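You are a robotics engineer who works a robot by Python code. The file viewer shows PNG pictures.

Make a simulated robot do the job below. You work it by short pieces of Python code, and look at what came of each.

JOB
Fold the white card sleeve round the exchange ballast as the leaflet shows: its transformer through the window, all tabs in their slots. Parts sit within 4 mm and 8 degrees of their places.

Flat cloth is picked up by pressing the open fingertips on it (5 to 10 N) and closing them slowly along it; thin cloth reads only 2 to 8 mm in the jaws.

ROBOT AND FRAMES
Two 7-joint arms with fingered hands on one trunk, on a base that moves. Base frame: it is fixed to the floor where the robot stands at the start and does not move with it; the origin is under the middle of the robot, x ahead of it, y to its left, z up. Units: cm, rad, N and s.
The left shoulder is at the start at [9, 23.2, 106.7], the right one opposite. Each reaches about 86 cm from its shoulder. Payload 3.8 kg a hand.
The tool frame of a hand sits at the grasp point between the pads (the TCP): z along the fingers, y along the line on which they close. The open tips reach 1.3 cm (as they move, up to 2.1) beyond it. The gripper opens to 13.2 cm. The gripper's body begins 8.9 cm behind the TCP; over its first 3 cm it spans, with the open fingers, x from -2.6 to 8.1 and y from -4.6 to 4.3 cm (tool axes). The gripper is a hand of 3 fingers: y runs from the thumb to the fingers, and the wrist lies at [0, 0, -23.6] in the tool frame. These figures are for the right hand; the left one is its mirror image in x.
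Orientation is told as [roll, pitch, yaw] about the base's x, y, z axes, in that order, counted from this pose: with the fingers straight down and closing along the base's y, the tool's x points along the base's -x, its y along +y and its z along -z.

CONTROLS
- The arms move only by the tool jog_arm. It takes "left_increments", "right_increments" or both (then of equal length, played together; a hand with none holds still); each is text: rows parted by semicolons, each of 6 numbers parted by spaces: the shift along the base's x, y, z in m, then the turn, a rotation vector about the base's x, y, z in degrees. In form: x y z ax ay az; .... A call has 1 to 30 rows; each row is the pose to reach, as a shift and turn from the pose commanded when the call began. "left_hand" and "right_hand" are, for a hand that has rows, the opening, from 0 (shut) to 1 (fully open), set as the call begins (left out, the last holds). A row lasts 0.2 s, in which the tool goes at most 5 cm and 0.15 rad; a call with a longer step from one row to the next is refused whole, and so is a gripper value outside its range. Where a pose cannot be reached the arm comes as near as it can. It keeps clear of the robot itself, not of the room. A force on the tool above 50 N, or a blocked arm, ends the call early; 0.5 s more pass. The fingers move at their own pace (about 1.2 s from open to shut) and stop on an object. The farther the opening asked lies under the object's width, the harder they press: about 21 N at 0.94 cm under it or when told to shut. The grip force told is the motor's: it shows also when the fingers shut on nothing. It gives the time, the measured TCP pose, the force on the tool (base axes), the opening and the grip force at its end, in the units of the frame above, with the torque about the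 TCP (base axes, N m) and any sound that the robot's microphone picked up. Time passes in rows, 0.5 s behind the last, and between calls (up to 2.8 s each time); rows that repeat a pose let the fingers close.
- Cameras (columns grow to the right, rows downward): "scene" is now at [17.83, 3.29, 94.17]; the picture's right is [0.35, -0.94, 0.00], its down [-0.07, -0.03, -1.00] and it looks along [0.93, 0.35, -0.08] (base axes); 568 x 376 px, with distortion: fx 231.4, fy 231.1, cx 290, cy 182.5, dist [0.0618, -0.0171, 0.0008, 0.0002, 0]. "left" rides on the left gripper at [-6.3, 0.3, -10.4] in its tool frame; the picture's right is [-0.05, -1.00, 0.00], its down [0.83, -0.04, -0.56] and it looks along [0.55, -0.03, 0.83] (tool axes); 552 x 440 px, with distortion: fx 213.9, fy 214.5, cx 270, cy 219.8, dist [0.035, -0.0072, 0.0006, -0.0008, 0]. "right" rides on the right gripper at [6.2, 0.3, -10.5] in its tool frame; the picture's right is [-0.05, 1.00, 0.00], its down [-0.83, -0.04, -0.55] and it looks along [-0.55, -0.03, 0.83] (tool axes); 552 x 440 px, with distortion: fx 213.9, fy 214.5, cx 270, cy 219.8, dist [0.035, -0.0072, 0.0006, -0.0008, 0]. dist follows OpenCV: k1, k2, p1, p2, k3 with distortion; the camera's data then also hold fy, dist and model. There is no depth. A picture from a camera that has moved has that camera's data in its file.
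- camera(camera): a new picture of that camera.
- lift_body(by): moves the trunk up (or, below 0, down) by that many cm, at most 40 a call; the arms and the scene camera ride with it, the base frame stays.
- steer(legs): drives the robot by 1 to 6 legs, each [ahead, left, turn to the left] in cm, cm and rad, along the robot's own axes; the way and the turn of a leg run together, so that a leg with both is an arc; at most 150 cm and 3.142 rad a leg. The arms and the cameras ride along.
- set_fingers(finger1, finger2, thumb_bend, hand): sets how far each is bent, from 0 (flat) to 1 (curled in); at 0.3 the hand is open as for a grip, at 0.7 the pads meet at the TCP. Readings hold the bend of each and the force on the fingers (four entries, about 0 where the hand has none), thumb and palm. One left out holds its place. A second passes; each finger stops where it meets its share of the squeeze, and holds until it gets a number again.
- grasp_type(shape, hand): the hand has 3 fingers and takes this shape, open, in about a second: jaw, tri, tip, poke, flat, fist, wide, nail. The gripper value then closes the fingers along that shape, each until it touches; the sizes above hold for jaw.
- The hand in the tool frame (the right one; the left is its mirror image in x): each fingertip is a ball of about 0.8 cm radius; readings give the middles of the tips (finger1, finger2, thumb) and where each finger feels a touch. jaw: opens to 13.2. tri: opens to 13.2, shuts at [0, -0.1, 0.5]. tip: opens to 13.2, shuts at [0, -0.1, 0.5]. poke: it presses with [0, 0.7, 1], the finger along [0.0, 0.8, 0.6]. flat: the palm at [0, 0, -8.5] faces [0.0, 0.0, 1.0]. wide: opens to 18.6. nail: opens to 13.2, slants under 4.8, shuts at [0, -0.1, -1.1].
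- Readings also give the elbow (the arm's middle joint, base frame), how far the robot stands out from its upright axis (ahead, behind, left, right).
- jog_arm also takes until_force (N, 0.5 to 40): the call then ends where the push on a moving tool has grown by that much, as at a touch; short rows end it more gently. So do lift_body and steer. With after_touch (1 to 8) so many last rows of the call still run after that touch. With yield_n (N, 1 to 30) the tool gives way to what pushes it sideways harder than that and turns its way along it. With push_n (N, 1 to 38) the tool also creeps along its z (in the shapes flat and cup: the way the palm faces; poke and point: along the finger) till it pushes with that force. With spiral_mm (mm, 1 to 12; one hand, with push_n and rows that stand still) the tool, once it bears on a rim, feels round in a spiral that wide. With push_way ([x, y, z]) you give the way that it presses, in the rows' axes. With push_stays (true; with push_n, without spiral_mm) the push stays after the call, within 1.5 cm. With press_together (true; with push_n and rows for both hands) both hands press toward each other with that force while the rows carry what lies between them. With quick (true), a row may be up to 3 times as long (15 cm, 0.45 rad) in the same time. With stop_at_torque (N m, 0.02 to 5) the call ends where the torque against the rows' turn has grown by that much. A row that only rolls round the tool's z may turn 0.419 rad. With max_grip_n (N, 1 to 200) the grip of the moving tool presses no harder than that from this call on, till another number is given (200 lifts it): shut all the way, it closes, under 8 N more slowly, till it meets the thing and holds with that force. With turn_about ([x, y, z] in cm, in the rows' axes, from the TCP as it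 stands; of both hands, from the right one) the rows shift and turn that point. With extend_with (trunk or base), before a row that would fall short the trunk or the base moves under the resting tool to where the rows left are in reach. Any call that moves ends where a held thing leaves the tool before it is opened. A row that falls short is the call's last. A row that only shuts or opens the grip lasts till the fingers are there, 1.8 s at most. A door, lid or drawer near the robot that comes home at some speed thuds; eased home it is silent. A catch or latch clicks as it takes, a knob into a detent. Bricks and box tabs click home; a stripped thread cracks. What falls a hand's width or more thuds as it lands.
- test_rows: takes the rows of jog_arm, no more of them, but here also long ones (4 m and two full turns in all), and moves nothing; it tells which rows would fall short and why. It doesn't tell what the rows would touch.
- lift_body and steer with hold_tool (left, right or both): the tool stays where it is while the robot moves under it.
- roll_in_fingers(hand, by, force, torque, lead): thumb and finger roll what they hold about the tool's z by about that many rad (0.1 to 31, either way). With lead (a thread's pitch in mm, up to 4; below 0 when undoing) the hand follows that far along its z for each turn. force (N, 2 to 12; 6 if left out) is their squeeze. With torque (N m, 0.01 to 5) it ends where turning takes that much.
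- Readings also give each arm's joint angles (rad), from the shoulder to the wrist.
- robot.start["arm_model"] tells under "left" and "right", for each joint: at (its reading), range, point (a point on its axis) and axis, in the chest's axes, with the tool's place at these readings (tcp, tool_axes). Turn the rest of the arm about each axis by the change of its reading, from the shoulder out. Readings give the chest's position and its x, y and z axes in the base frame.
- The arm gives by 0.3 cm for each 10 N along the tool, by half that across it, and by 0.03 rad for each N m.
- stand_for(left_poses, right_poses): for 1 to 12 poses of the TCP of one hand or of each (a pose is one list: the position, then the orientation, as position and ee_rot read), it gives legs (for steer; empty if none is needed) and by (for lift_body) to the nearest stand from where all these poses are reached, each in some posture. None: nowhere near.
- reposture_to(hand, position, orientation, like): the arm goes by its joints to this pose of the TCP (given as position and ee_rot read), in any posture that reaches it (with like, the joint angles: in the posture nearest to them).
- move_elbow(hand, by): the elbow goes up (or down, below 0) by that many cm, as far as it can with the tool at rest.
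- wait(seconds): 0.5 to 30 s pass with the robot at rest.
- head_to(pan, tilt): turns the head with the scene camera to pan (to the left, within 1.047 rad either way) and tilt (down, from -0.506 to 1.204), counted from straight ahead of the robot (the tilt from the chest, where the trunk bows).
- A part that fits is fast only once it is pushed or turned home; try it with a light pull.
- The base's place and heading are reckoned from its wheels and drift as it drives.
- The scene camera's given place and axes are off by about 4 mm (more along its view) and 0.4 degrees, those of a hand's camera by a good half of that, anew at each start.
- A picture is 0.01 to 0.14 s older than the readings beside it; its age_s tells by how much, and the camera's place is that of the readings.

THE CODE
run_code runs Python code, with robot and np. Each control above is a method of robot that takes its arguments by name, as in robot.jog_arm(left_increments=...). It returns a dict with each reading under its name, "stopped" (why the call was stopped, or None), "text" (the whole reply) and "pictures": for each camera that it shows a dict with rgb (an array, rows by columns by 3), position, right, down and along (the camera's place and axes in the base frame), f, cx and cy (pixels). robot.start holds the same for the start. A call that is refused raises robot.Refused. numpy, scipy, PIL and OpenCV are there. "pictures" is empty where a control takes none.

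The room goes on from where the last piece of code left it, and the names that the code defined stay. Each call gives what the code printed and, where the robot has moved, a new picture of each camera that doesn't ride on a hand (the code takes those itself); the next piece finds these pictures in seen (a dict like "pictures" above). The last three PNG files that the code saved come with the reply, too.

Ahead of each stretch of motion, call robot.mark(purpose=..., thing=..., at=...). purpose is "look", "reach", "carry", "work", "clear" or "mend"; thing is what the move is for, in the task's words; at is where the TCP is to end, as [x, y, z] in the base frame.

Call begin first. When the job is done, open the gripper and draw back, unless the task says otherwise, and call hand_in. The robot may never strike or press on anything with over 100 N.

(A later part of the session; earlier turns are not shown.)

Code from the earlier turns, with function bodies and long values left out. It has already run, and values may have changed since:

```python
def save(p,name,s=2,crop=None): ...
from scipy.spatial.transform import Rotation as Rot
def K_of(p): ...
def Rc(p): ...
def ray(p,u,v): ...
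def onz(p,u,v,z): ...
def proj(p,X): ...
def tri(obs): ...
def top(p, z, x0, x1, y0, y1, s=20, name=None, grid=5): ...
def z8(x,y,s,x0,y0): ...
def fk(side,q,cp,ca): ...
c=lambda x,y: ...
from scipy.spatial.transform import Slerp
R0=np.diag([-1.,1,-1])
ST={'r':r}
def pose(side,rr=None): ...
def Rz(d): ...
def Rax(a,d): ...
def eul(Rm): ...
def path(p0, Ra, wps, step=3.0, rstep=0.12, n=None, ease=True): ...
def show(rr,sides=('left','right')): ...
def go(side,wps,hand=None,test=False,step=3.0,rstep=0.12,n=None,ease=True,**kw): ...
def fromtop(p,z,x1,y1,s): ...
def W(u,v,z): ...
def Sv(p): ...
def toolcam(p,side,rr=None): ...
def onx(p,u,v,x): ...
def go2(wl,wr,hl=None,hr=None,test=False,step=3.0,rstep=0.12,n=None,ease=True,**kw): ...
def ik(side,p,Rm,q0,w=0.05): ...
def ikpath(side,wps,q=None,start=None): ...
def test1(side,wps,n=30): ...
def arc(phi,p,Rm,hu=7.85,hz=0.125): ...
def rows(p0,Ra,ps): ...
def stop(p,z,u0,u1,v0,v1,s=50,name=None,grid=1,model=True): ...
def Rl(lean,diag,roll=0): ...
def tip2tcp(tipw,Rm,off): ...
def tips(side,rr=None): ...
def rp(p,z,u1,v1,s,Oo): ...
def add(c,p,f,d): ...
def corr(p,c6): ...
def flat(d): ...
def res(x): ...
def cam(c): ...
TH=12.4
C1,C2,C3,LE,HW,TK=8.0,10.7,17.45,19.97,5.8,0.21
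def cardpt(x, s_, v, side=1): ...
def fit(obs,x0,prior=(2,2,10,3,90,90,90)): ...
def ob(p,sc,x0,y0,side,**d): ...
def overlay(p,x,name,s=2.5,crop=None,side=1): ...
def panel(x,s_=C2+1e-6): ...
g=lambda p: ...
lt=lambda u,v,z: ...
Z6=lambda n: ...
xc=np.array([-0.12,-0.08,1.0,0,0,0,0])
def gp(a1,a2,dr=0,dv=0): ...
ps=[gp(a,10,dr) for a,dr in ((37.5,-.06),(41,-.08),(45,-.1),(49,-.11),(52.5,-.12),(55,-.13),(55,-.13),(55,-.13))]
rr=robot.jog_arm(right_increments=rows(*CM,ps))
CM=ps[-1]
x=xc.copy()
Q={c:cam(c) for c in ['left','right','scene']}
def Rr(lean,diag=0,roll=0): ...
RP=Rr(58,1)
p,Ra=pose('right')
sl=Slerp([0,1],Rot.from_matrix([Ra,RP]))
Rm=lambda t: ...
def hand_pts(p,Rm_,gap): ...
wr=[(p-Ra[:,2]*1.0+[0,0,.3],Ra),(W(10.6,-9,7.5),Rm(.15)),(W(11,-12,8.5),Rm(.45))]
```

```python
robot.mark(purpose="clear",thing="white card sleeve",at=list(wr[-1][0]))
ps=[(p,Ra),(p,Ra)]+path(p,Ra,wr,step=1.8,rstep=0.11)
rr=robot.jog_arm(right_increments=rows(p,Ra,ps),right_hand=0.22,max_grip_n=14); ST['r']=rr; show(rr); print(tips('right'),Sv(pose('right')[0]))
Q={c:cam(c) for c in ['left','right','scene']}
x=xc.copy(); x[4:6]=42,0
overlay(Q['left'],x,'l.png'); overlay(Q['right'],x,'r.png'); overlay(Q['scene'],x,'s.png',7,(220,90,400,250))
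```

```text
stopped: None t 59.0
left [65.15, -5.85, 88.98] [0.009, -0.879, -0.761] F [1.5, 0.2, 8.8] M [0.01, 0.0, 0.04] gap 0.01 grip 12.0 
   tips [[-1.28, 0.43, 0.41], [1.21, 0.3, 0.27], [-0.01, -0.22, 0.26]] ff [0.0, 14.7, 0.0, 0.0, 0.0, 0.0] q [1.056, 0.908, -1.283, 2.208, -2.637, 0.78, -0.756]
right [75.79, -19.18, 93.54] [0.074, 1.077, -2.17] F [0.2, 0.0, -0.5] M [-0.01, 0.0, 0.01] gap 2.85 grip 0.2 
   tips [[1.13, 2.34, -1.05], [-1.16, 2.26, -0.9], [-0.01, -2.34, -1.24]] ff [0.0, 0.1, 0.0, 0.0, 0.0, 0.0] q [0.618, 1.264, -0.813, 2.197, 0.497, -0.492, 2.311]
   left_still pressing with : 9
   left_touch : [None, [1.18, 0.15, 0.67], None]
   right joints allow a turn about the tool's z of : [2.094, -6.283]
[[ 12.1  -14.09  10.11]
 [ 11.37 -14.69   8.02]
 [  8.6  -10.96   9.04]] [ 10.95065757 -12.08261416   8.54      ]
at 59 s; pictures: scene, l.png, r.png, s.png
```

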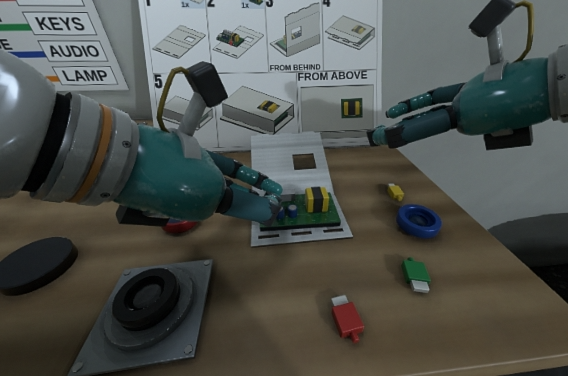

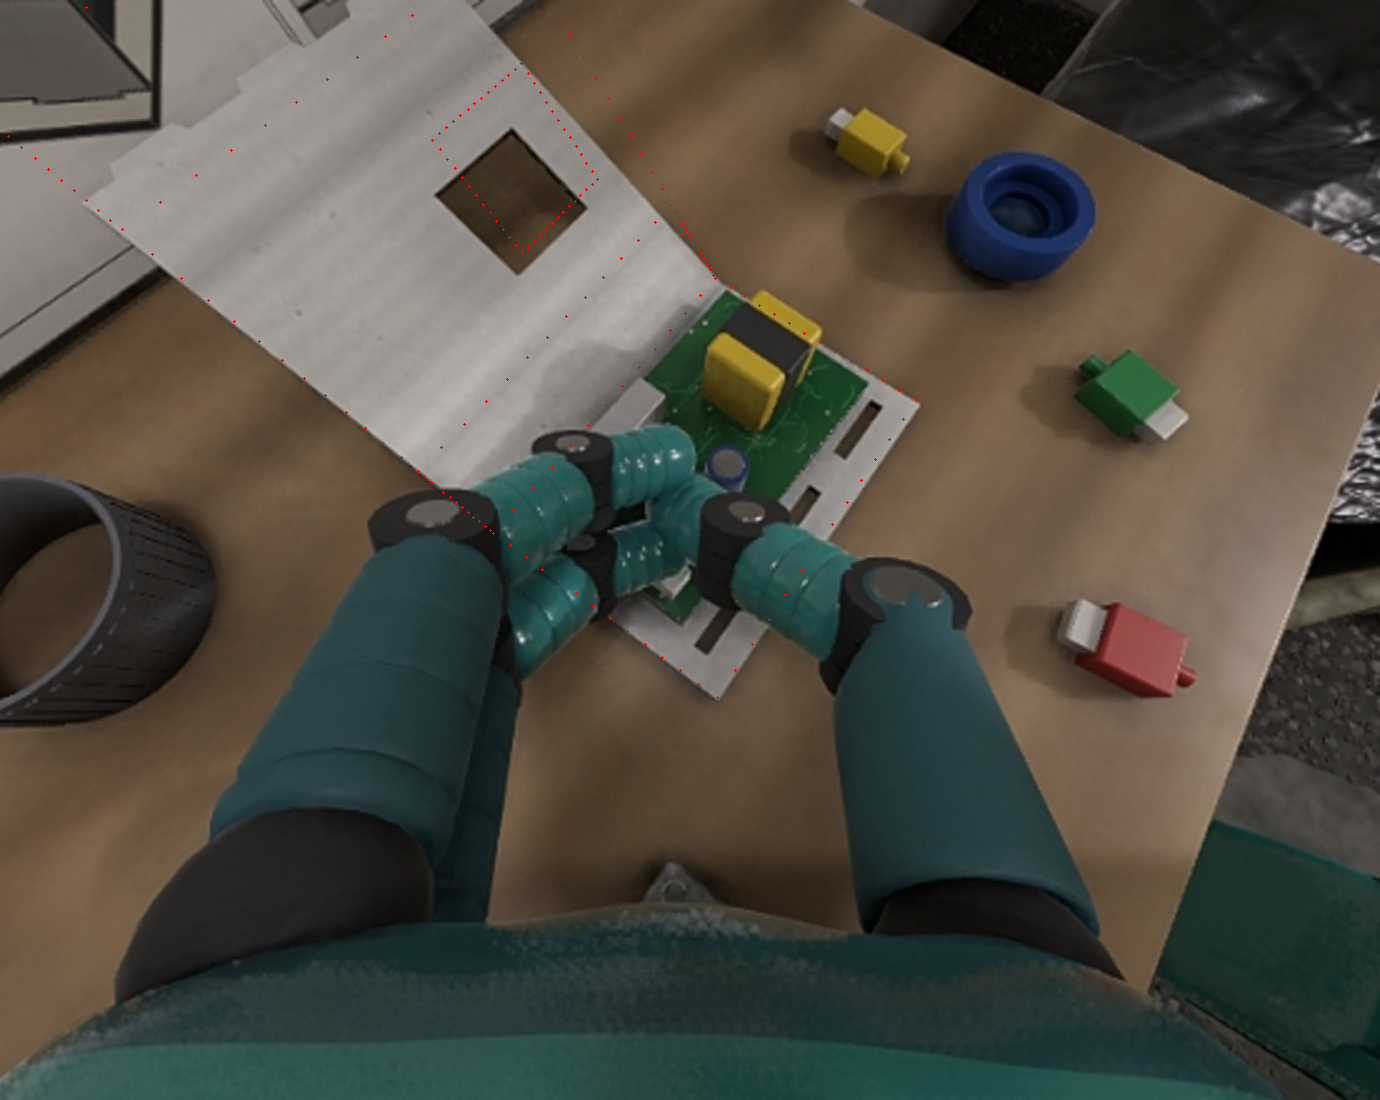

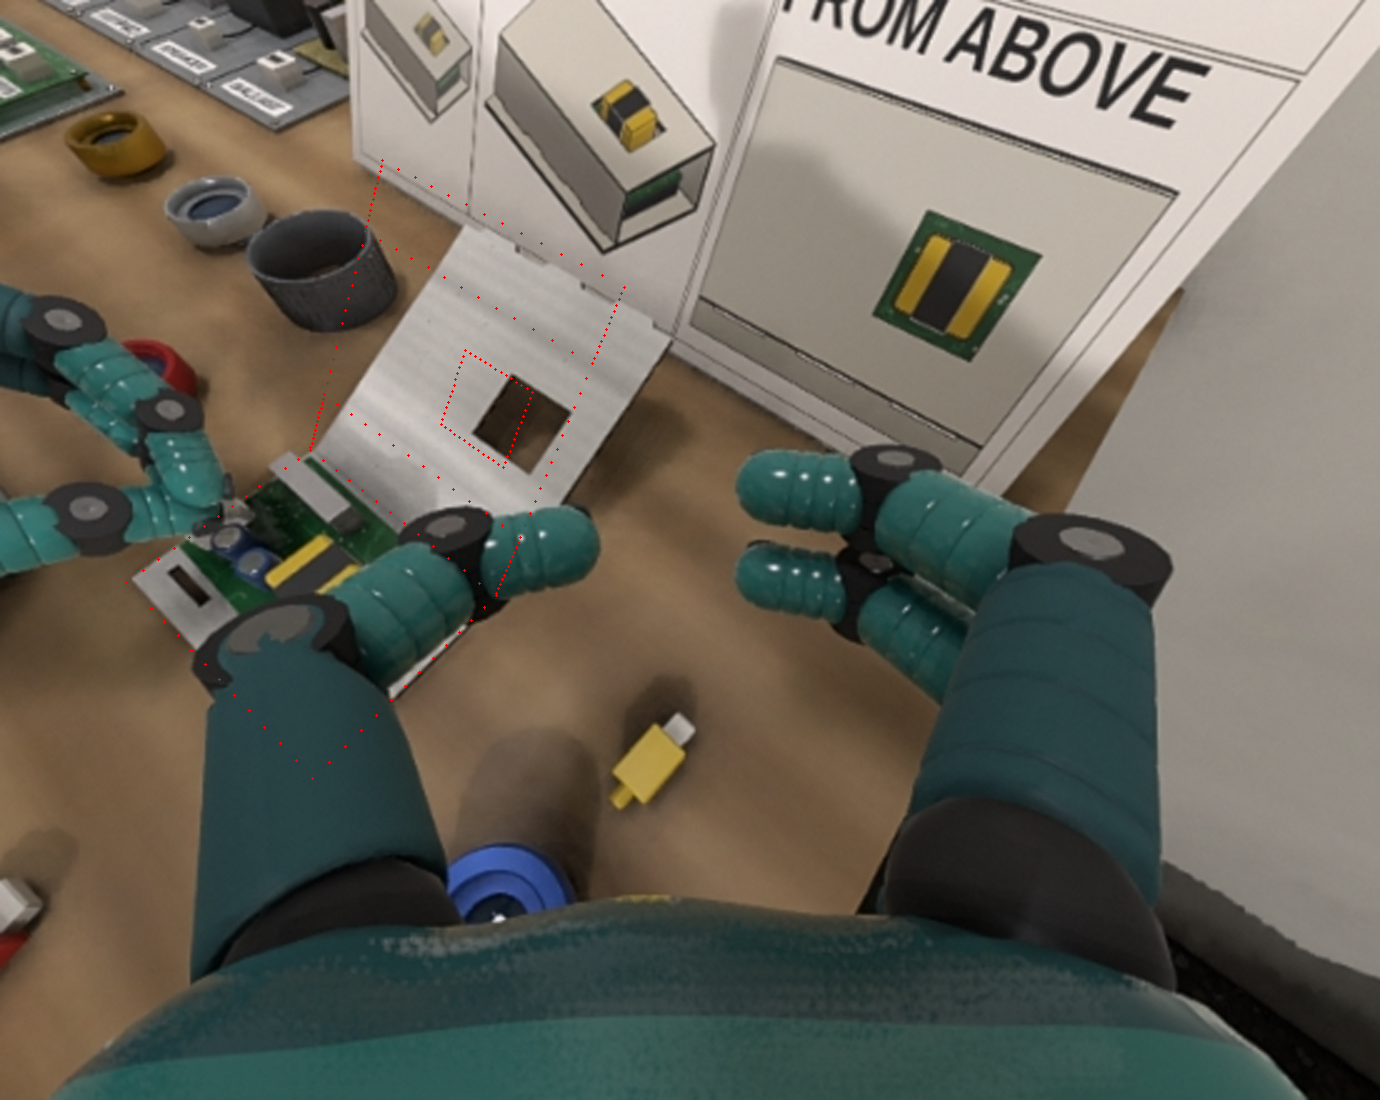

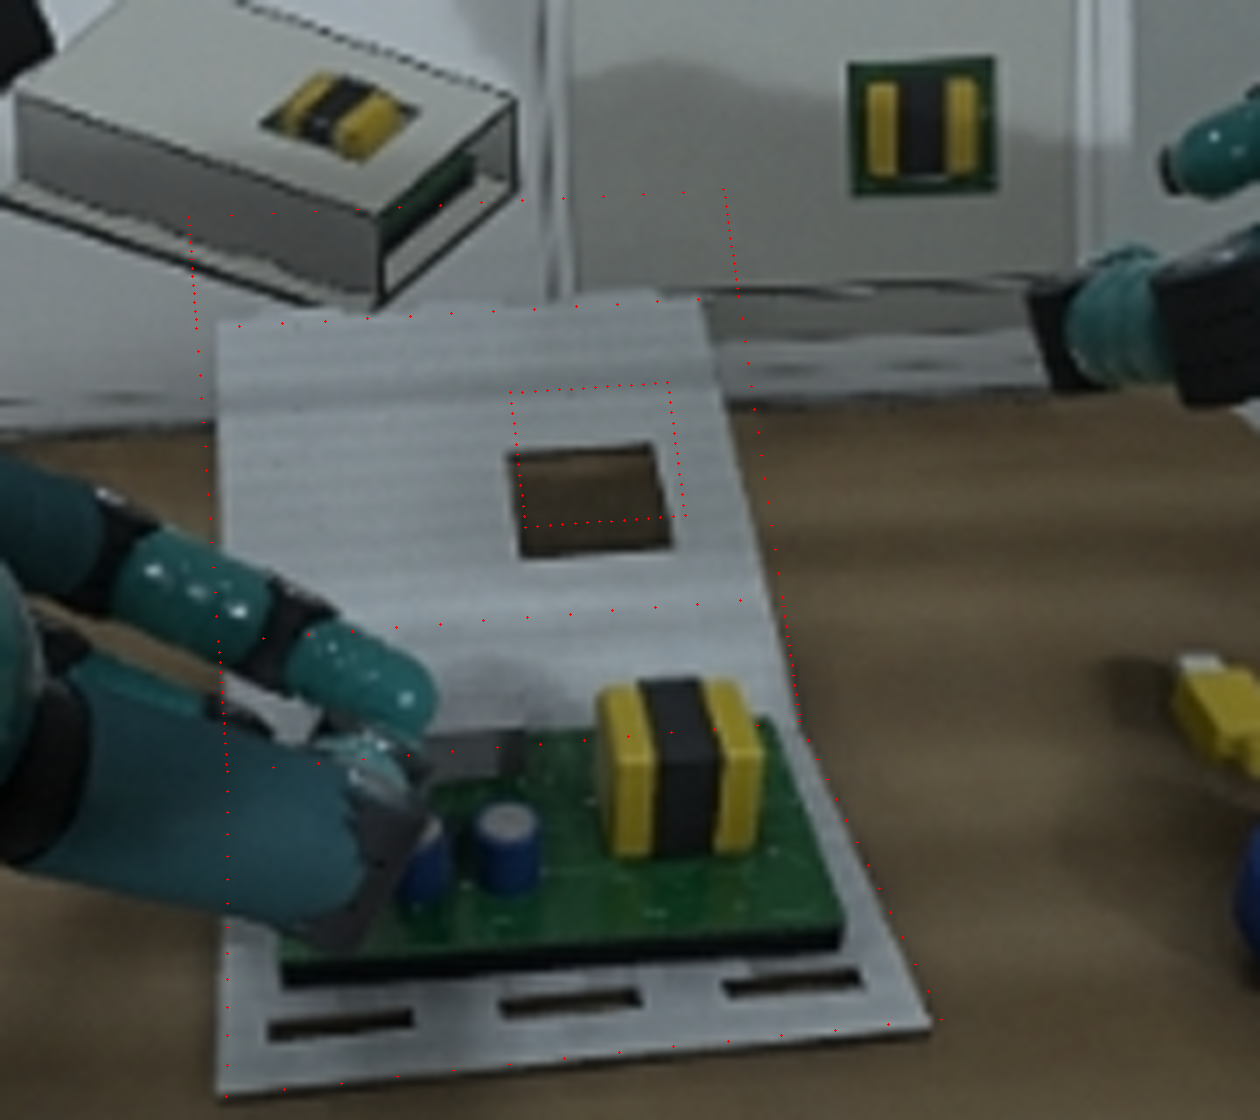

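```python
obs=ob(Q['right'],2.5,0,0,1,FL=(466,225),FR=(670,338),wFL=(512,374),wFR=(571,411),wNL=(472,432),wNR=(532,475),NL=(131,578))+ob(Q['left'],2.5,0,0,1,NR=(920,405),NL=(717,698),wNL=(518,275),wNR=(588,208),wFL=(435,195),wFR=(512,128),FL=(84,204),s3=(859,430))+ob(Q['scene'],7,220,90,1,FL=(217,322),FR=(701,297),NR=(932,1027),NL=(216,1095),wNL=(520,558),wNR=(675,549),wFL=(506,452),wFR=(652,442))
xc=fit(obs,[0,0,1,0,25,0,0],prior=(2,2,10,.2,90,90,90))
for s_ in (C2,12.6,15.6,C3,LE): print(s_,Sv(cardpt(xc,s_,-HW,-1)).round(2))
overlay(Q['right'],xc,'r.png');overlay(Q['left'],xc,'l.png')
```

```text
x [-0.2   0.    0.09 -0.03 20.66  2.47 -1.08] rms 1.28
10.7 [10.37 -5.78  0.95]
12.6 [12.12 -5.78  1.7 ]
15.6 [14.88 -5.77  2.88]
17.45 [16.59 -5.77  3.6 ]
19.97 [18.92 -5.77  4.55]
at 59 s; pictures: r.png, l.png
```

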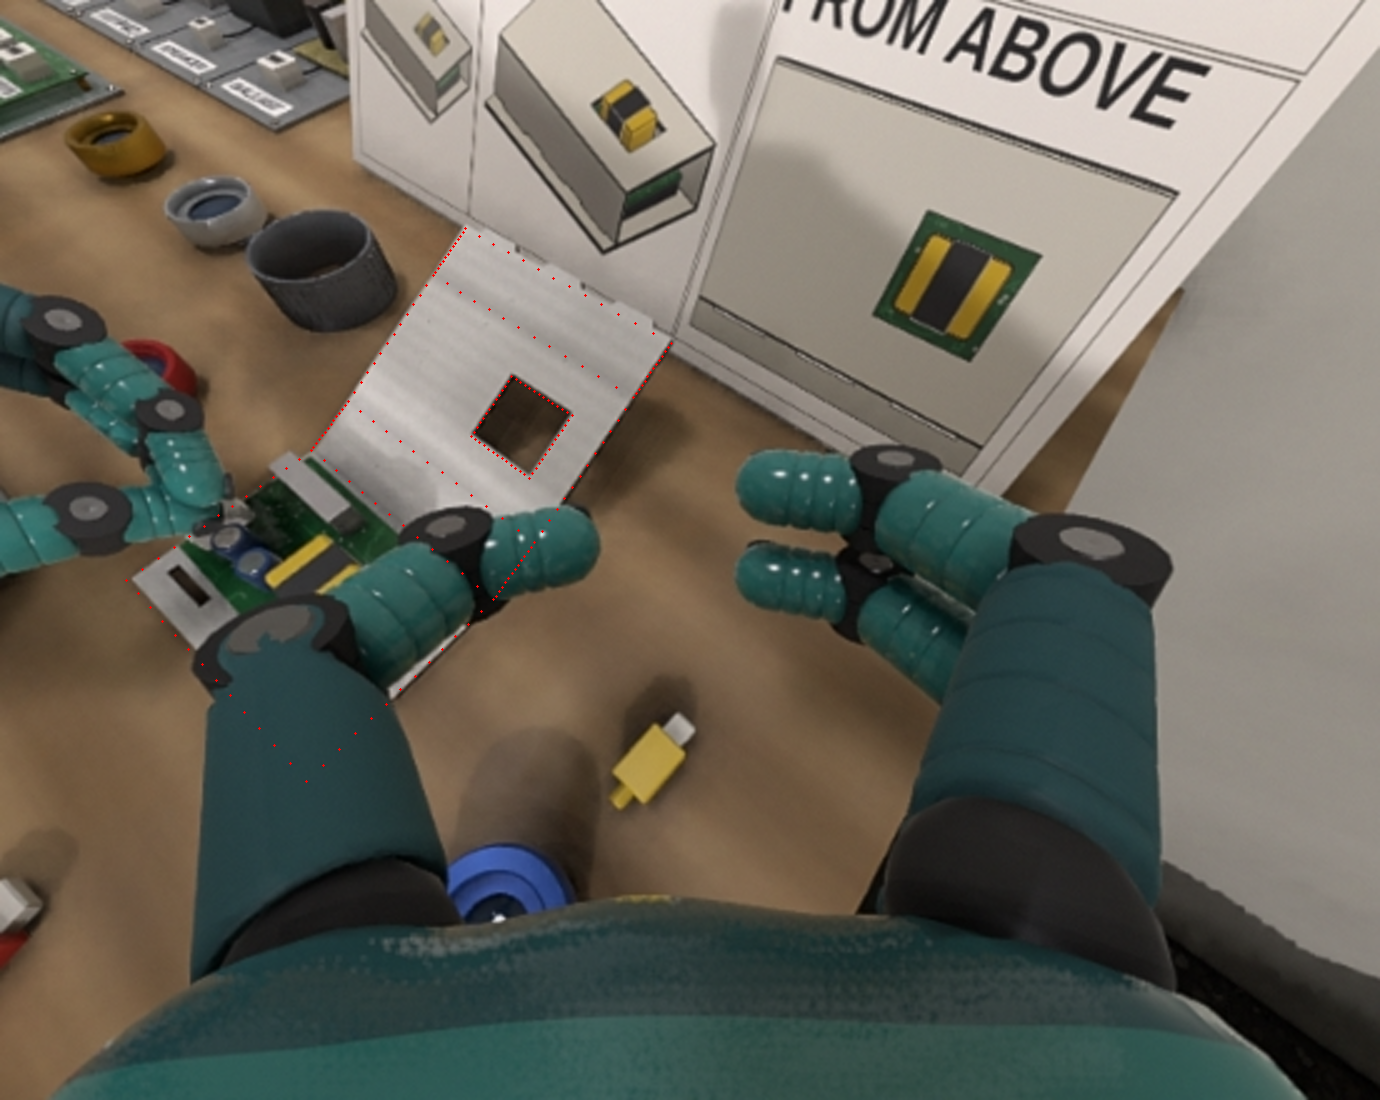

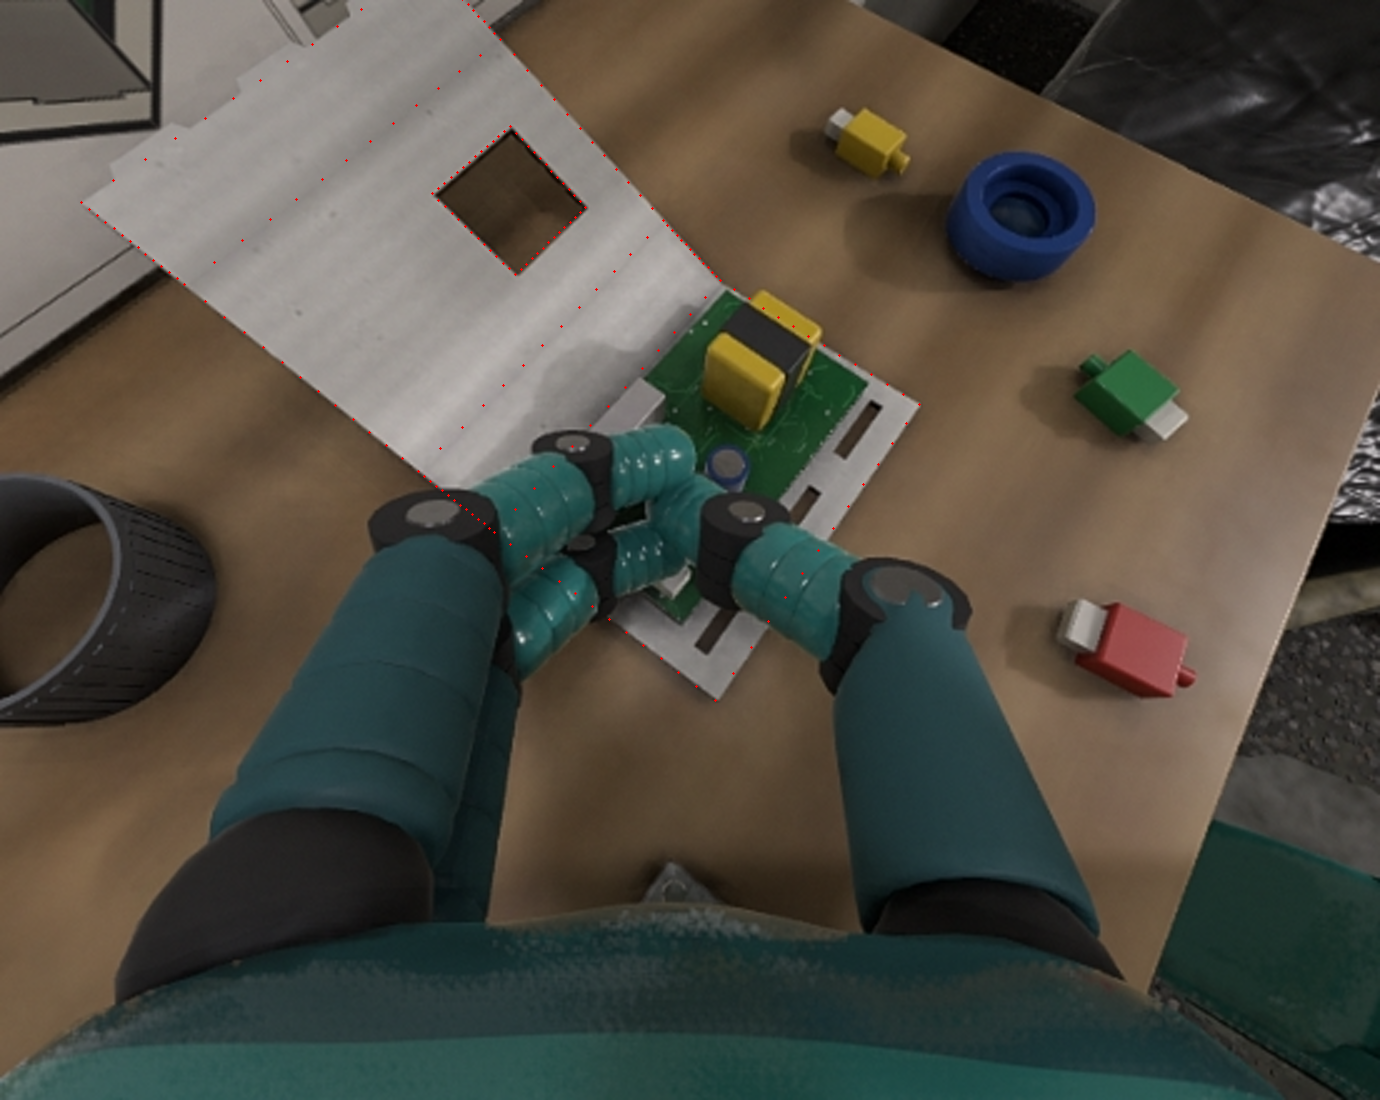

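```python
fm=np.array([0,4.75,0.5])
def rt(u,v,z,Rm_,off=None): return (W(u,v,z)-Rm_@(fm if off is None else off),Rm_)
Rin=Rr(52,0,-65)
wr=[rt(14.5,-12.5,6,Rr(58,-20,-45)),rt(15.3,-9.0,2.6,Rin),rt(15.4,-7.6,1.85,Rin)]
for w in wr: print(hand_pts(*w,8))
def pushpose(phi,r,lam,roll,v=-4.5):
    t=np.array([np.cos(np.radians(phi)),np.sin(np.radians(phi))]); q=np.array([7.8,0.1])+r*t+0.9*np.array([t[1],-t[0]])
    return rt(q[0],v,q[1],Rr(lam,0,roll))
fut=[pushpose(22,7.8,52,-65),pushpose(45,7.8,56,-45),pushpose(70,7.8,58,-20),pushpose(95,7.8,58,0),pushpose(125,7,58,0),rt(3.5,-4.4,4.7,Rr(58))]
test1('right',wr+fut); o=ikpath('right',wr+fut); print([(q.round(2),round(e,2)) for q,e in o[::4]])
```

```text
{'f1': [15.5, -12.4, 6.7], 'f2': [13.6, -12.7, 5.3], 'th': [9.3, -6.9, 11.8], 'fPIP1': [14.7, -17.2, 8.6], 'fPIP2': [12.8, -17.5, 7.2], 'thPIP': [7.2, -10.0, 15.2], 'cam': [14.3, -17.7, 18.9], 'box': [5.2, -18.9, 12.0], 'wrist': [5.0, -28.9, 21.6]}
{'f1': [16.4, -8.7, 3.0], 'f2': [14.2, -9.3, 2.2], 'th': [11.3, -3.8, 9.5], 'fPIP1': [16.9, -13.4, 5.2], 'fPIP2': [14.8, -14.1, 4.4], 'thPIP': [10.7, -6.8, 13.5], 'cam': [19.6, -13.2, 15.1], 'box': [9.2, -16.2, 11.3], 'wrist': [13.3, -25.3, 20.8]}
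{'f1': [16.5, -7.3, 2.2], 'f2': [14.3, -7.9, 1.4], 'th': [11.4, -2.4, 8.7], 'fPIP1': [17.0, -12.0, 4.5], 'fPIP2': [14.9, -12.7, 3.7], 'thPIP': [10.8, -5.4, 12.8], 'cam': [19.7, -11.8, 14.3], 'box': [9.3, -14.8, 10.5], 'wrist': [13.4, -23.9, 20.1]}
every row is in reach
[(array([ 0.75,  1.32, -0.92,  2.15,  0.76, -0.41,  2.25]), np.float64(0.0)), (array([ 0.82,  1.2 , -0.83,  1.82,  2.02, -0.64,  1.47]), np.float64(0.0)), (array([ 1.07,  0.89, -0.98,  1.47,  2.06, -0.96,  1.57]), np.float64(0.0)), (array([ 0.9 ,  0.99, -0.83,  1.69,  2.05, -0.94,  1.06]), np.float64(0.0)), (array([ 0.72,  1.07, -0.71,  1.9 ,  1.99, -0.92,  0.54]), np.float64(0.0))]
at 59 s; pictures: scene
```

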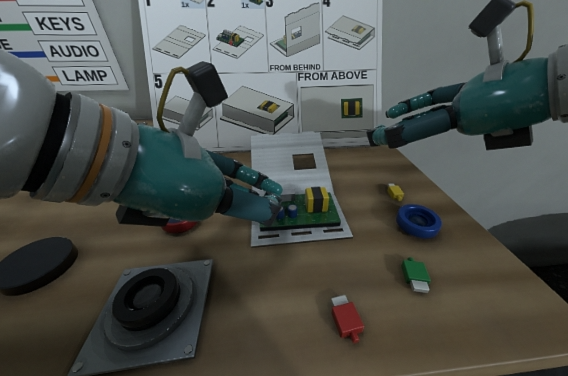

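```python
robot.mark(purpose="reach",thing="white card sleeve",at=list(wr[2][0]))
rr=go('right',wr[:2],hand=0.6,step=2.0,rstep=0.11); print(tips('right'),Sv(pose('right')[0]))
Q={c:cam(c) for c in ['left','right','scene']}
overlay(Q['right'],xc,'r.png'); overlay(Q['scene'],xc,'s.png',5,(220,50,470,250))
```

```text
stopped: None t 61.8
right [77.04, -13.34, 91.44] [-0.857, 0.337, -2.638] F [-0.6, -0.6, -0.7] M [-0.03, 0.0, -0.03] gap 7.92 grip 0.1 
   tips [[1.25, 4.78, 0.5], [-1.19, 4.83, 0.48], [-0.03, -4.86, 0.45]] ff [0.0, 0.1, 0.0, 0.1, 0.0, 0.0] q [1.136, 1.014, -1.127, 1.447, 2.267, -0.949, 1.415]
   left_still pressing with : 9
   left_touch : [None, [1.16, 0.27, 0.69], None]
   right joints allow a turn about the tool's z of : [1.92, -4.538]
[[16.59 -8.58  3.13]
 [14.4  -9.28  2.3 ]
 [11.33 -3.59  9.62]] [13.42555223 -6.64726722  6.44      ]
at 62 s; pictures: scene, r.png, s.png
```

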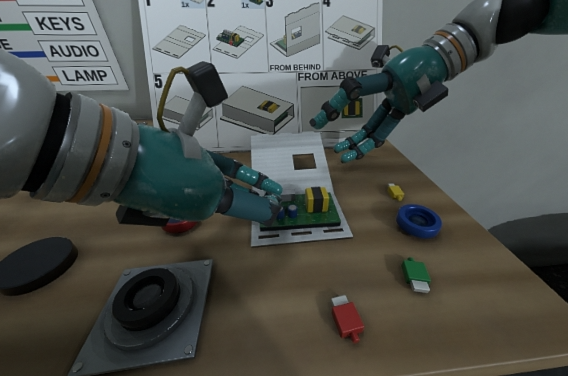

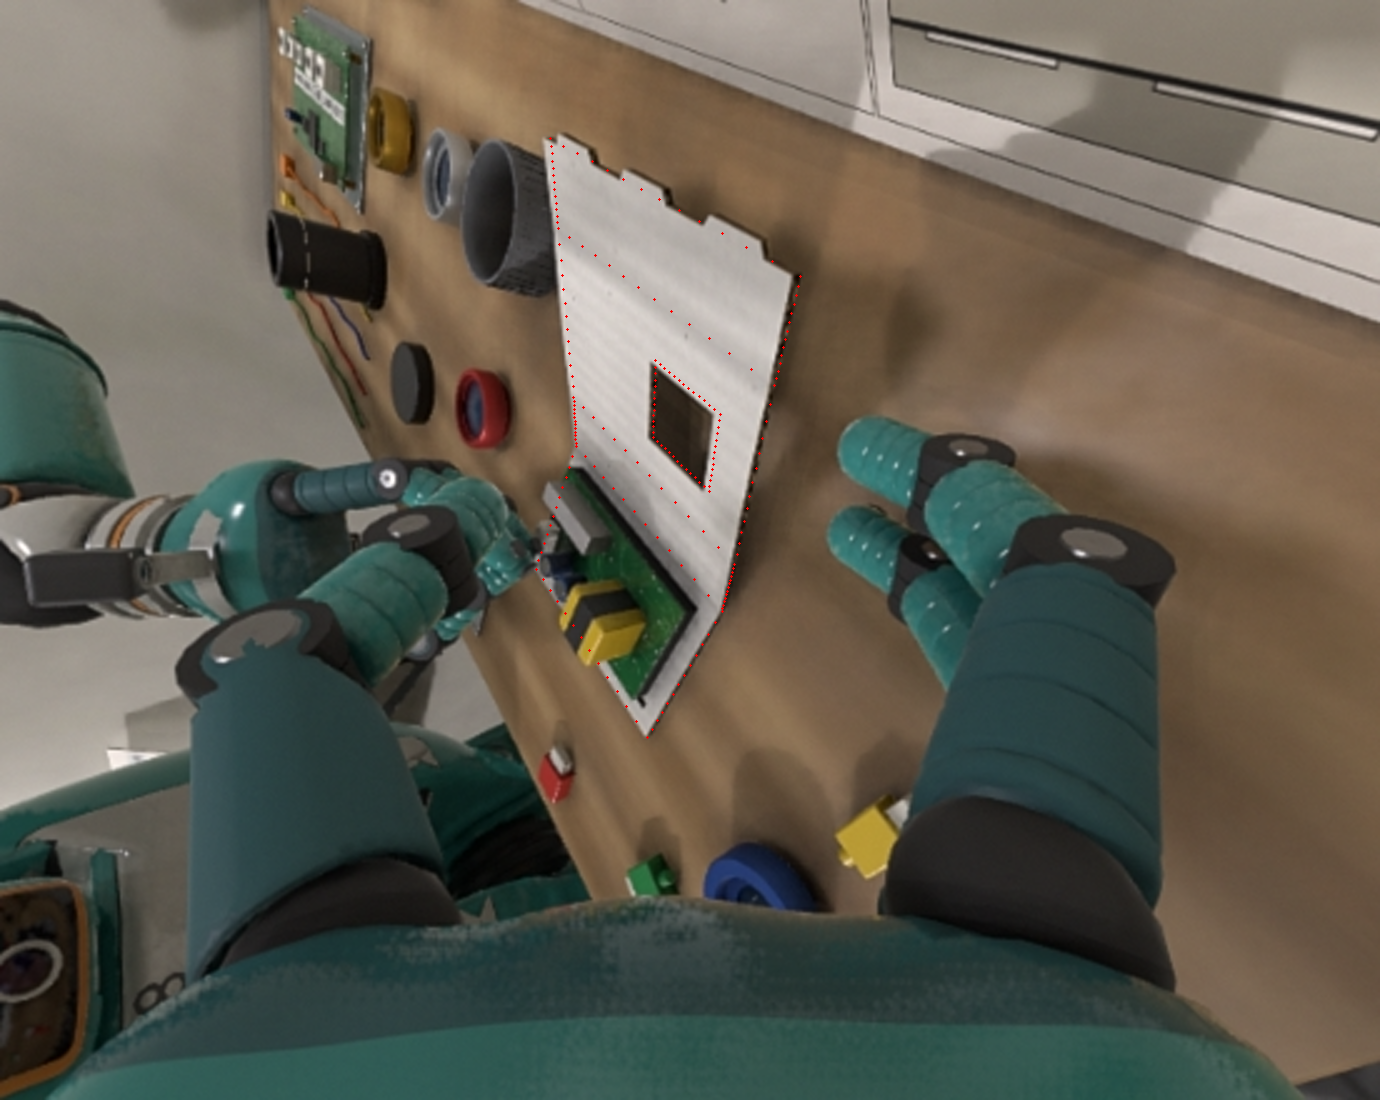

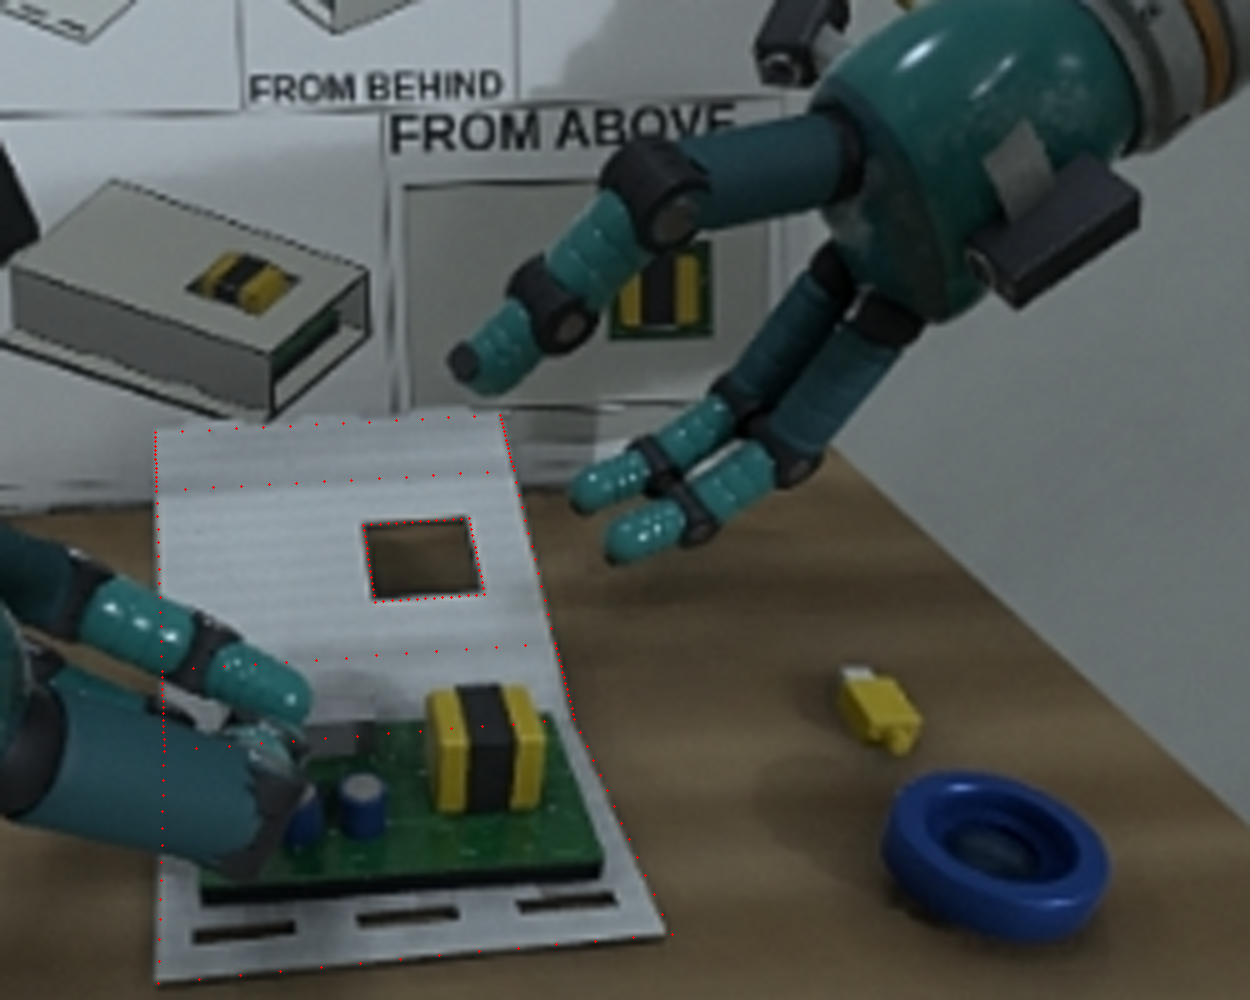

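```python
tcL=toolcam(Q['left'],'left'); tcR=toolcam(Q['right'],'right')
JL={}
for nm,uv,x in [('fDIP',(572,443),-2.15),('fPIP',(433,514),-2.3),('tDIP',(748,511),-1.0),('tPIP',(903,583),-1.2)]:
    JL[nm]=onx(tcL,*z8(*uv,2.5,0,0),x); print('L',nm,JL[nm])
for nm,uv,x in [('f1',(872,450),1.2),('fDIP',(969,448),2.15),('fPIP',(1093,544),2.3),('th',(468,508),0),('tDIP',(411,526),1.0),('tPIP',(256,638),1.2)]:
    print('R',nm,onx(tcR,*z8(*uv,2.5,0,0),x))
def spheres(side_pose,chain):
    p,Rm_=side_pose; out=[]
    for x,pts_ in chain:
        for (a,ra),(b,rb) in zip(pts_[:-1],pts_[1:]):
            for t in np.linspace(0,1,5):
                yz=np.array(a)*(1-t)+np.array(b)*t; out.append((p+Rm_@np.array([x,*yz]),ra*(1-t)+rb*t))
    return out
fch=[((.43,.41),.8),(JL['fDIP'][1:],1.0),(JL['fPIP'][1:],1.2),((3.3,-9),1.2)]; tch=[((-.22,.26),.85),(JL['tDIP'][1:],1.05),(JL['tPIP'][1:],1.3),((-3,-9),1.3)]
CH_SHUT=[(-1.2,fch),(1.2,fch),(0,tch)]
def clear(sph,x,smin=C1):
    G=np.array([cardpt(x,s_,v,0) for s_ in np.arange(smin,20.3,.2) for v in np.arange(-HW,HW+.01,.29)])
    return min(np.linalg.norm(G-c,axis=1).min()-r_-TK/2 for c,r_ in sph)
sl_=spheres(pose('left'),CH_SHUT)
pl,Rlm=pose('left'); sl_+=[(pl+Rlm@np.array([-6.5,0,-10.8]),2.2),(pl+Rlm@np.array([0,2,-11]),2.9)]
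for a1,a2 in [(80,20),(85,20),(90,20),(95,20),(85,28),(90,28),(100,20)]:
    x=xc.copy(); x[4:7]=a1,a2,0; print(a1,a2,round(clear(sl_,x),2))
```

```text
L fDIP [-2.15  1.75 -1.98]
L fPIP [-2.3   3.02 -4.87]
L tDIP [-1.   -1.49 -2.01]
L tPIP [-1.2  -3.54 -4.35]
R f1 [1.2  4.63 0.33]
R fDIP [ 2.15  5.51 -1.91]
R fPIP [ 2.3   5.47 -5.25]
R th [ 0.   -4.92  0.66]
R tDIP [ 1.   -4.96 -1.84]
R tPIP [ 1.2  -5.69 -5.16]
80 20 1.93
85 20 1.27
90 20 0.61
95 20 -0.06
85 28 0.55
90 28 -0.12
100 20 -0.69
at 62 s; pictures: none, as the robot has not moved
```

```python
LAM=60
def rho(phi): return -np.degrees(np.arctan2(np.sin(np.radians(LAM))*np.cos(np.radians(phi)),np.sin(np.radians(phi))))
def fpose(a1,a2,yf,sm=15.95,v=-4.4,off=0.905,ro=None):
    x=xc.copy(); x[3:7]=0,a1,a2,0; o,Rp=panel(x); c=o+Rp@np.array([sm-C2,v,-off])
    Rm_=Rr(LAM,x[2],rho(a1+a2) if ro is None else ro); return c-Rm_@np.array([0,yf,.5]),Rm_
fm=np.array([0,4.8,.5]); Rin=Rr(LAM,0,rho(23))
wr=[rt(15.3,-7.2,1.85,Rin),rt(15.3,-5.6,1.75,Rin),rt(15.4,-4.4,1.85,Rin)]+[fpose(a,0.7*(min(a,50)-20),4.8) for a in (21,25,30,35,40,45,50,57)]
robot.mark(purpose="work",thing="white card sleeve",at=list(wr[-1][0]))
go('right',wr,test=True,step=0.9,rstep=0.085)
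rr=go('right',wr,step=0.9,rstep=0.085); show(rr,('left',)); print(tips('right'),Sv(pose('right')[0]),Sv(wr[-1][0]))
Q={c:cam(c) for c in ['left','right','scene']}
x=xc.copy(); x[4:7]=57,21,0
overlay(Q['left'],x,'l.png'); overlay(Q['right'],x,'r.png'); overlay(Q['scene'],x,'s.png',7,(220,90,400,250))
```

```text
19 every row is in reach
right fingertips at the last pose, as now bent (base frame): [[74.5, -11.0, 93.2], [74.3, -12.2, 91.1], [64.9, -12.9, 93.7]]
stopped: None t 65.8
right [69.78, -12.62, 93.23] [-0.301, 1.021, -1.708] F [1.2, 0.7, -0.2] M [0.0, 0.02, 0.02] gap 7.96 grip 0.1 
   tips [[1.21, 4.74, 0.44], [-1.19, 4.83, 0.48], [-0.03, -4.86, 0.45]] ff [1.1, 0.1, 0.0, 0.0, 0.0, 0.0] q [0.859, 1.07, -0.862, 1.759, 2.161, -0.866, 0.578]
   left_still pressing with : 9
   left_touch : [None, [1.25, 0.2, 0.7], None]
   right_touch : [[1.13, 4.06, 0.38], None, None]
   right joints allow a turn about the tool's z of : [2.967, -3.665]
stopped: None t 65.8
left [65.16, -5.85, 88.97] [0.007, -0.879, -0.761] F [0.5, -1.3, 8.4] M [0.03, 0.0, 0.0] gap 0.01 grip 12.6 
   tips [[-1.28, 0.43, 0.41], [1.22, 0.19, 0.26], [-0.01, -0.22, 0.26]] ff [0.0, 14.8, 0.0, 0.0, 0.0, 0.0] q [1.056, 0.908, -1.283, 2.208, -2.637, 0.78, -0.756]
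   left_still pressing with : 9
   left_touch : [None, [1.25, 0.2, 0.7], None]
   right_touch : [[1.13, 4.06, 0.38], None, None]
   right joints allow a turn about the tool's z of : [2.967, -3.665]
[[11.37 -3.85  8.31]
 [11.03 -5.    6.23]
 [ 1.71 -3.55  8.73]] [ 6.48952093 -4.3850847   8.23      ] [ 6.53301307 -4.3857478   8.31908585]
at 66 s; pictures: scene, l.png, r.png, s.png
```

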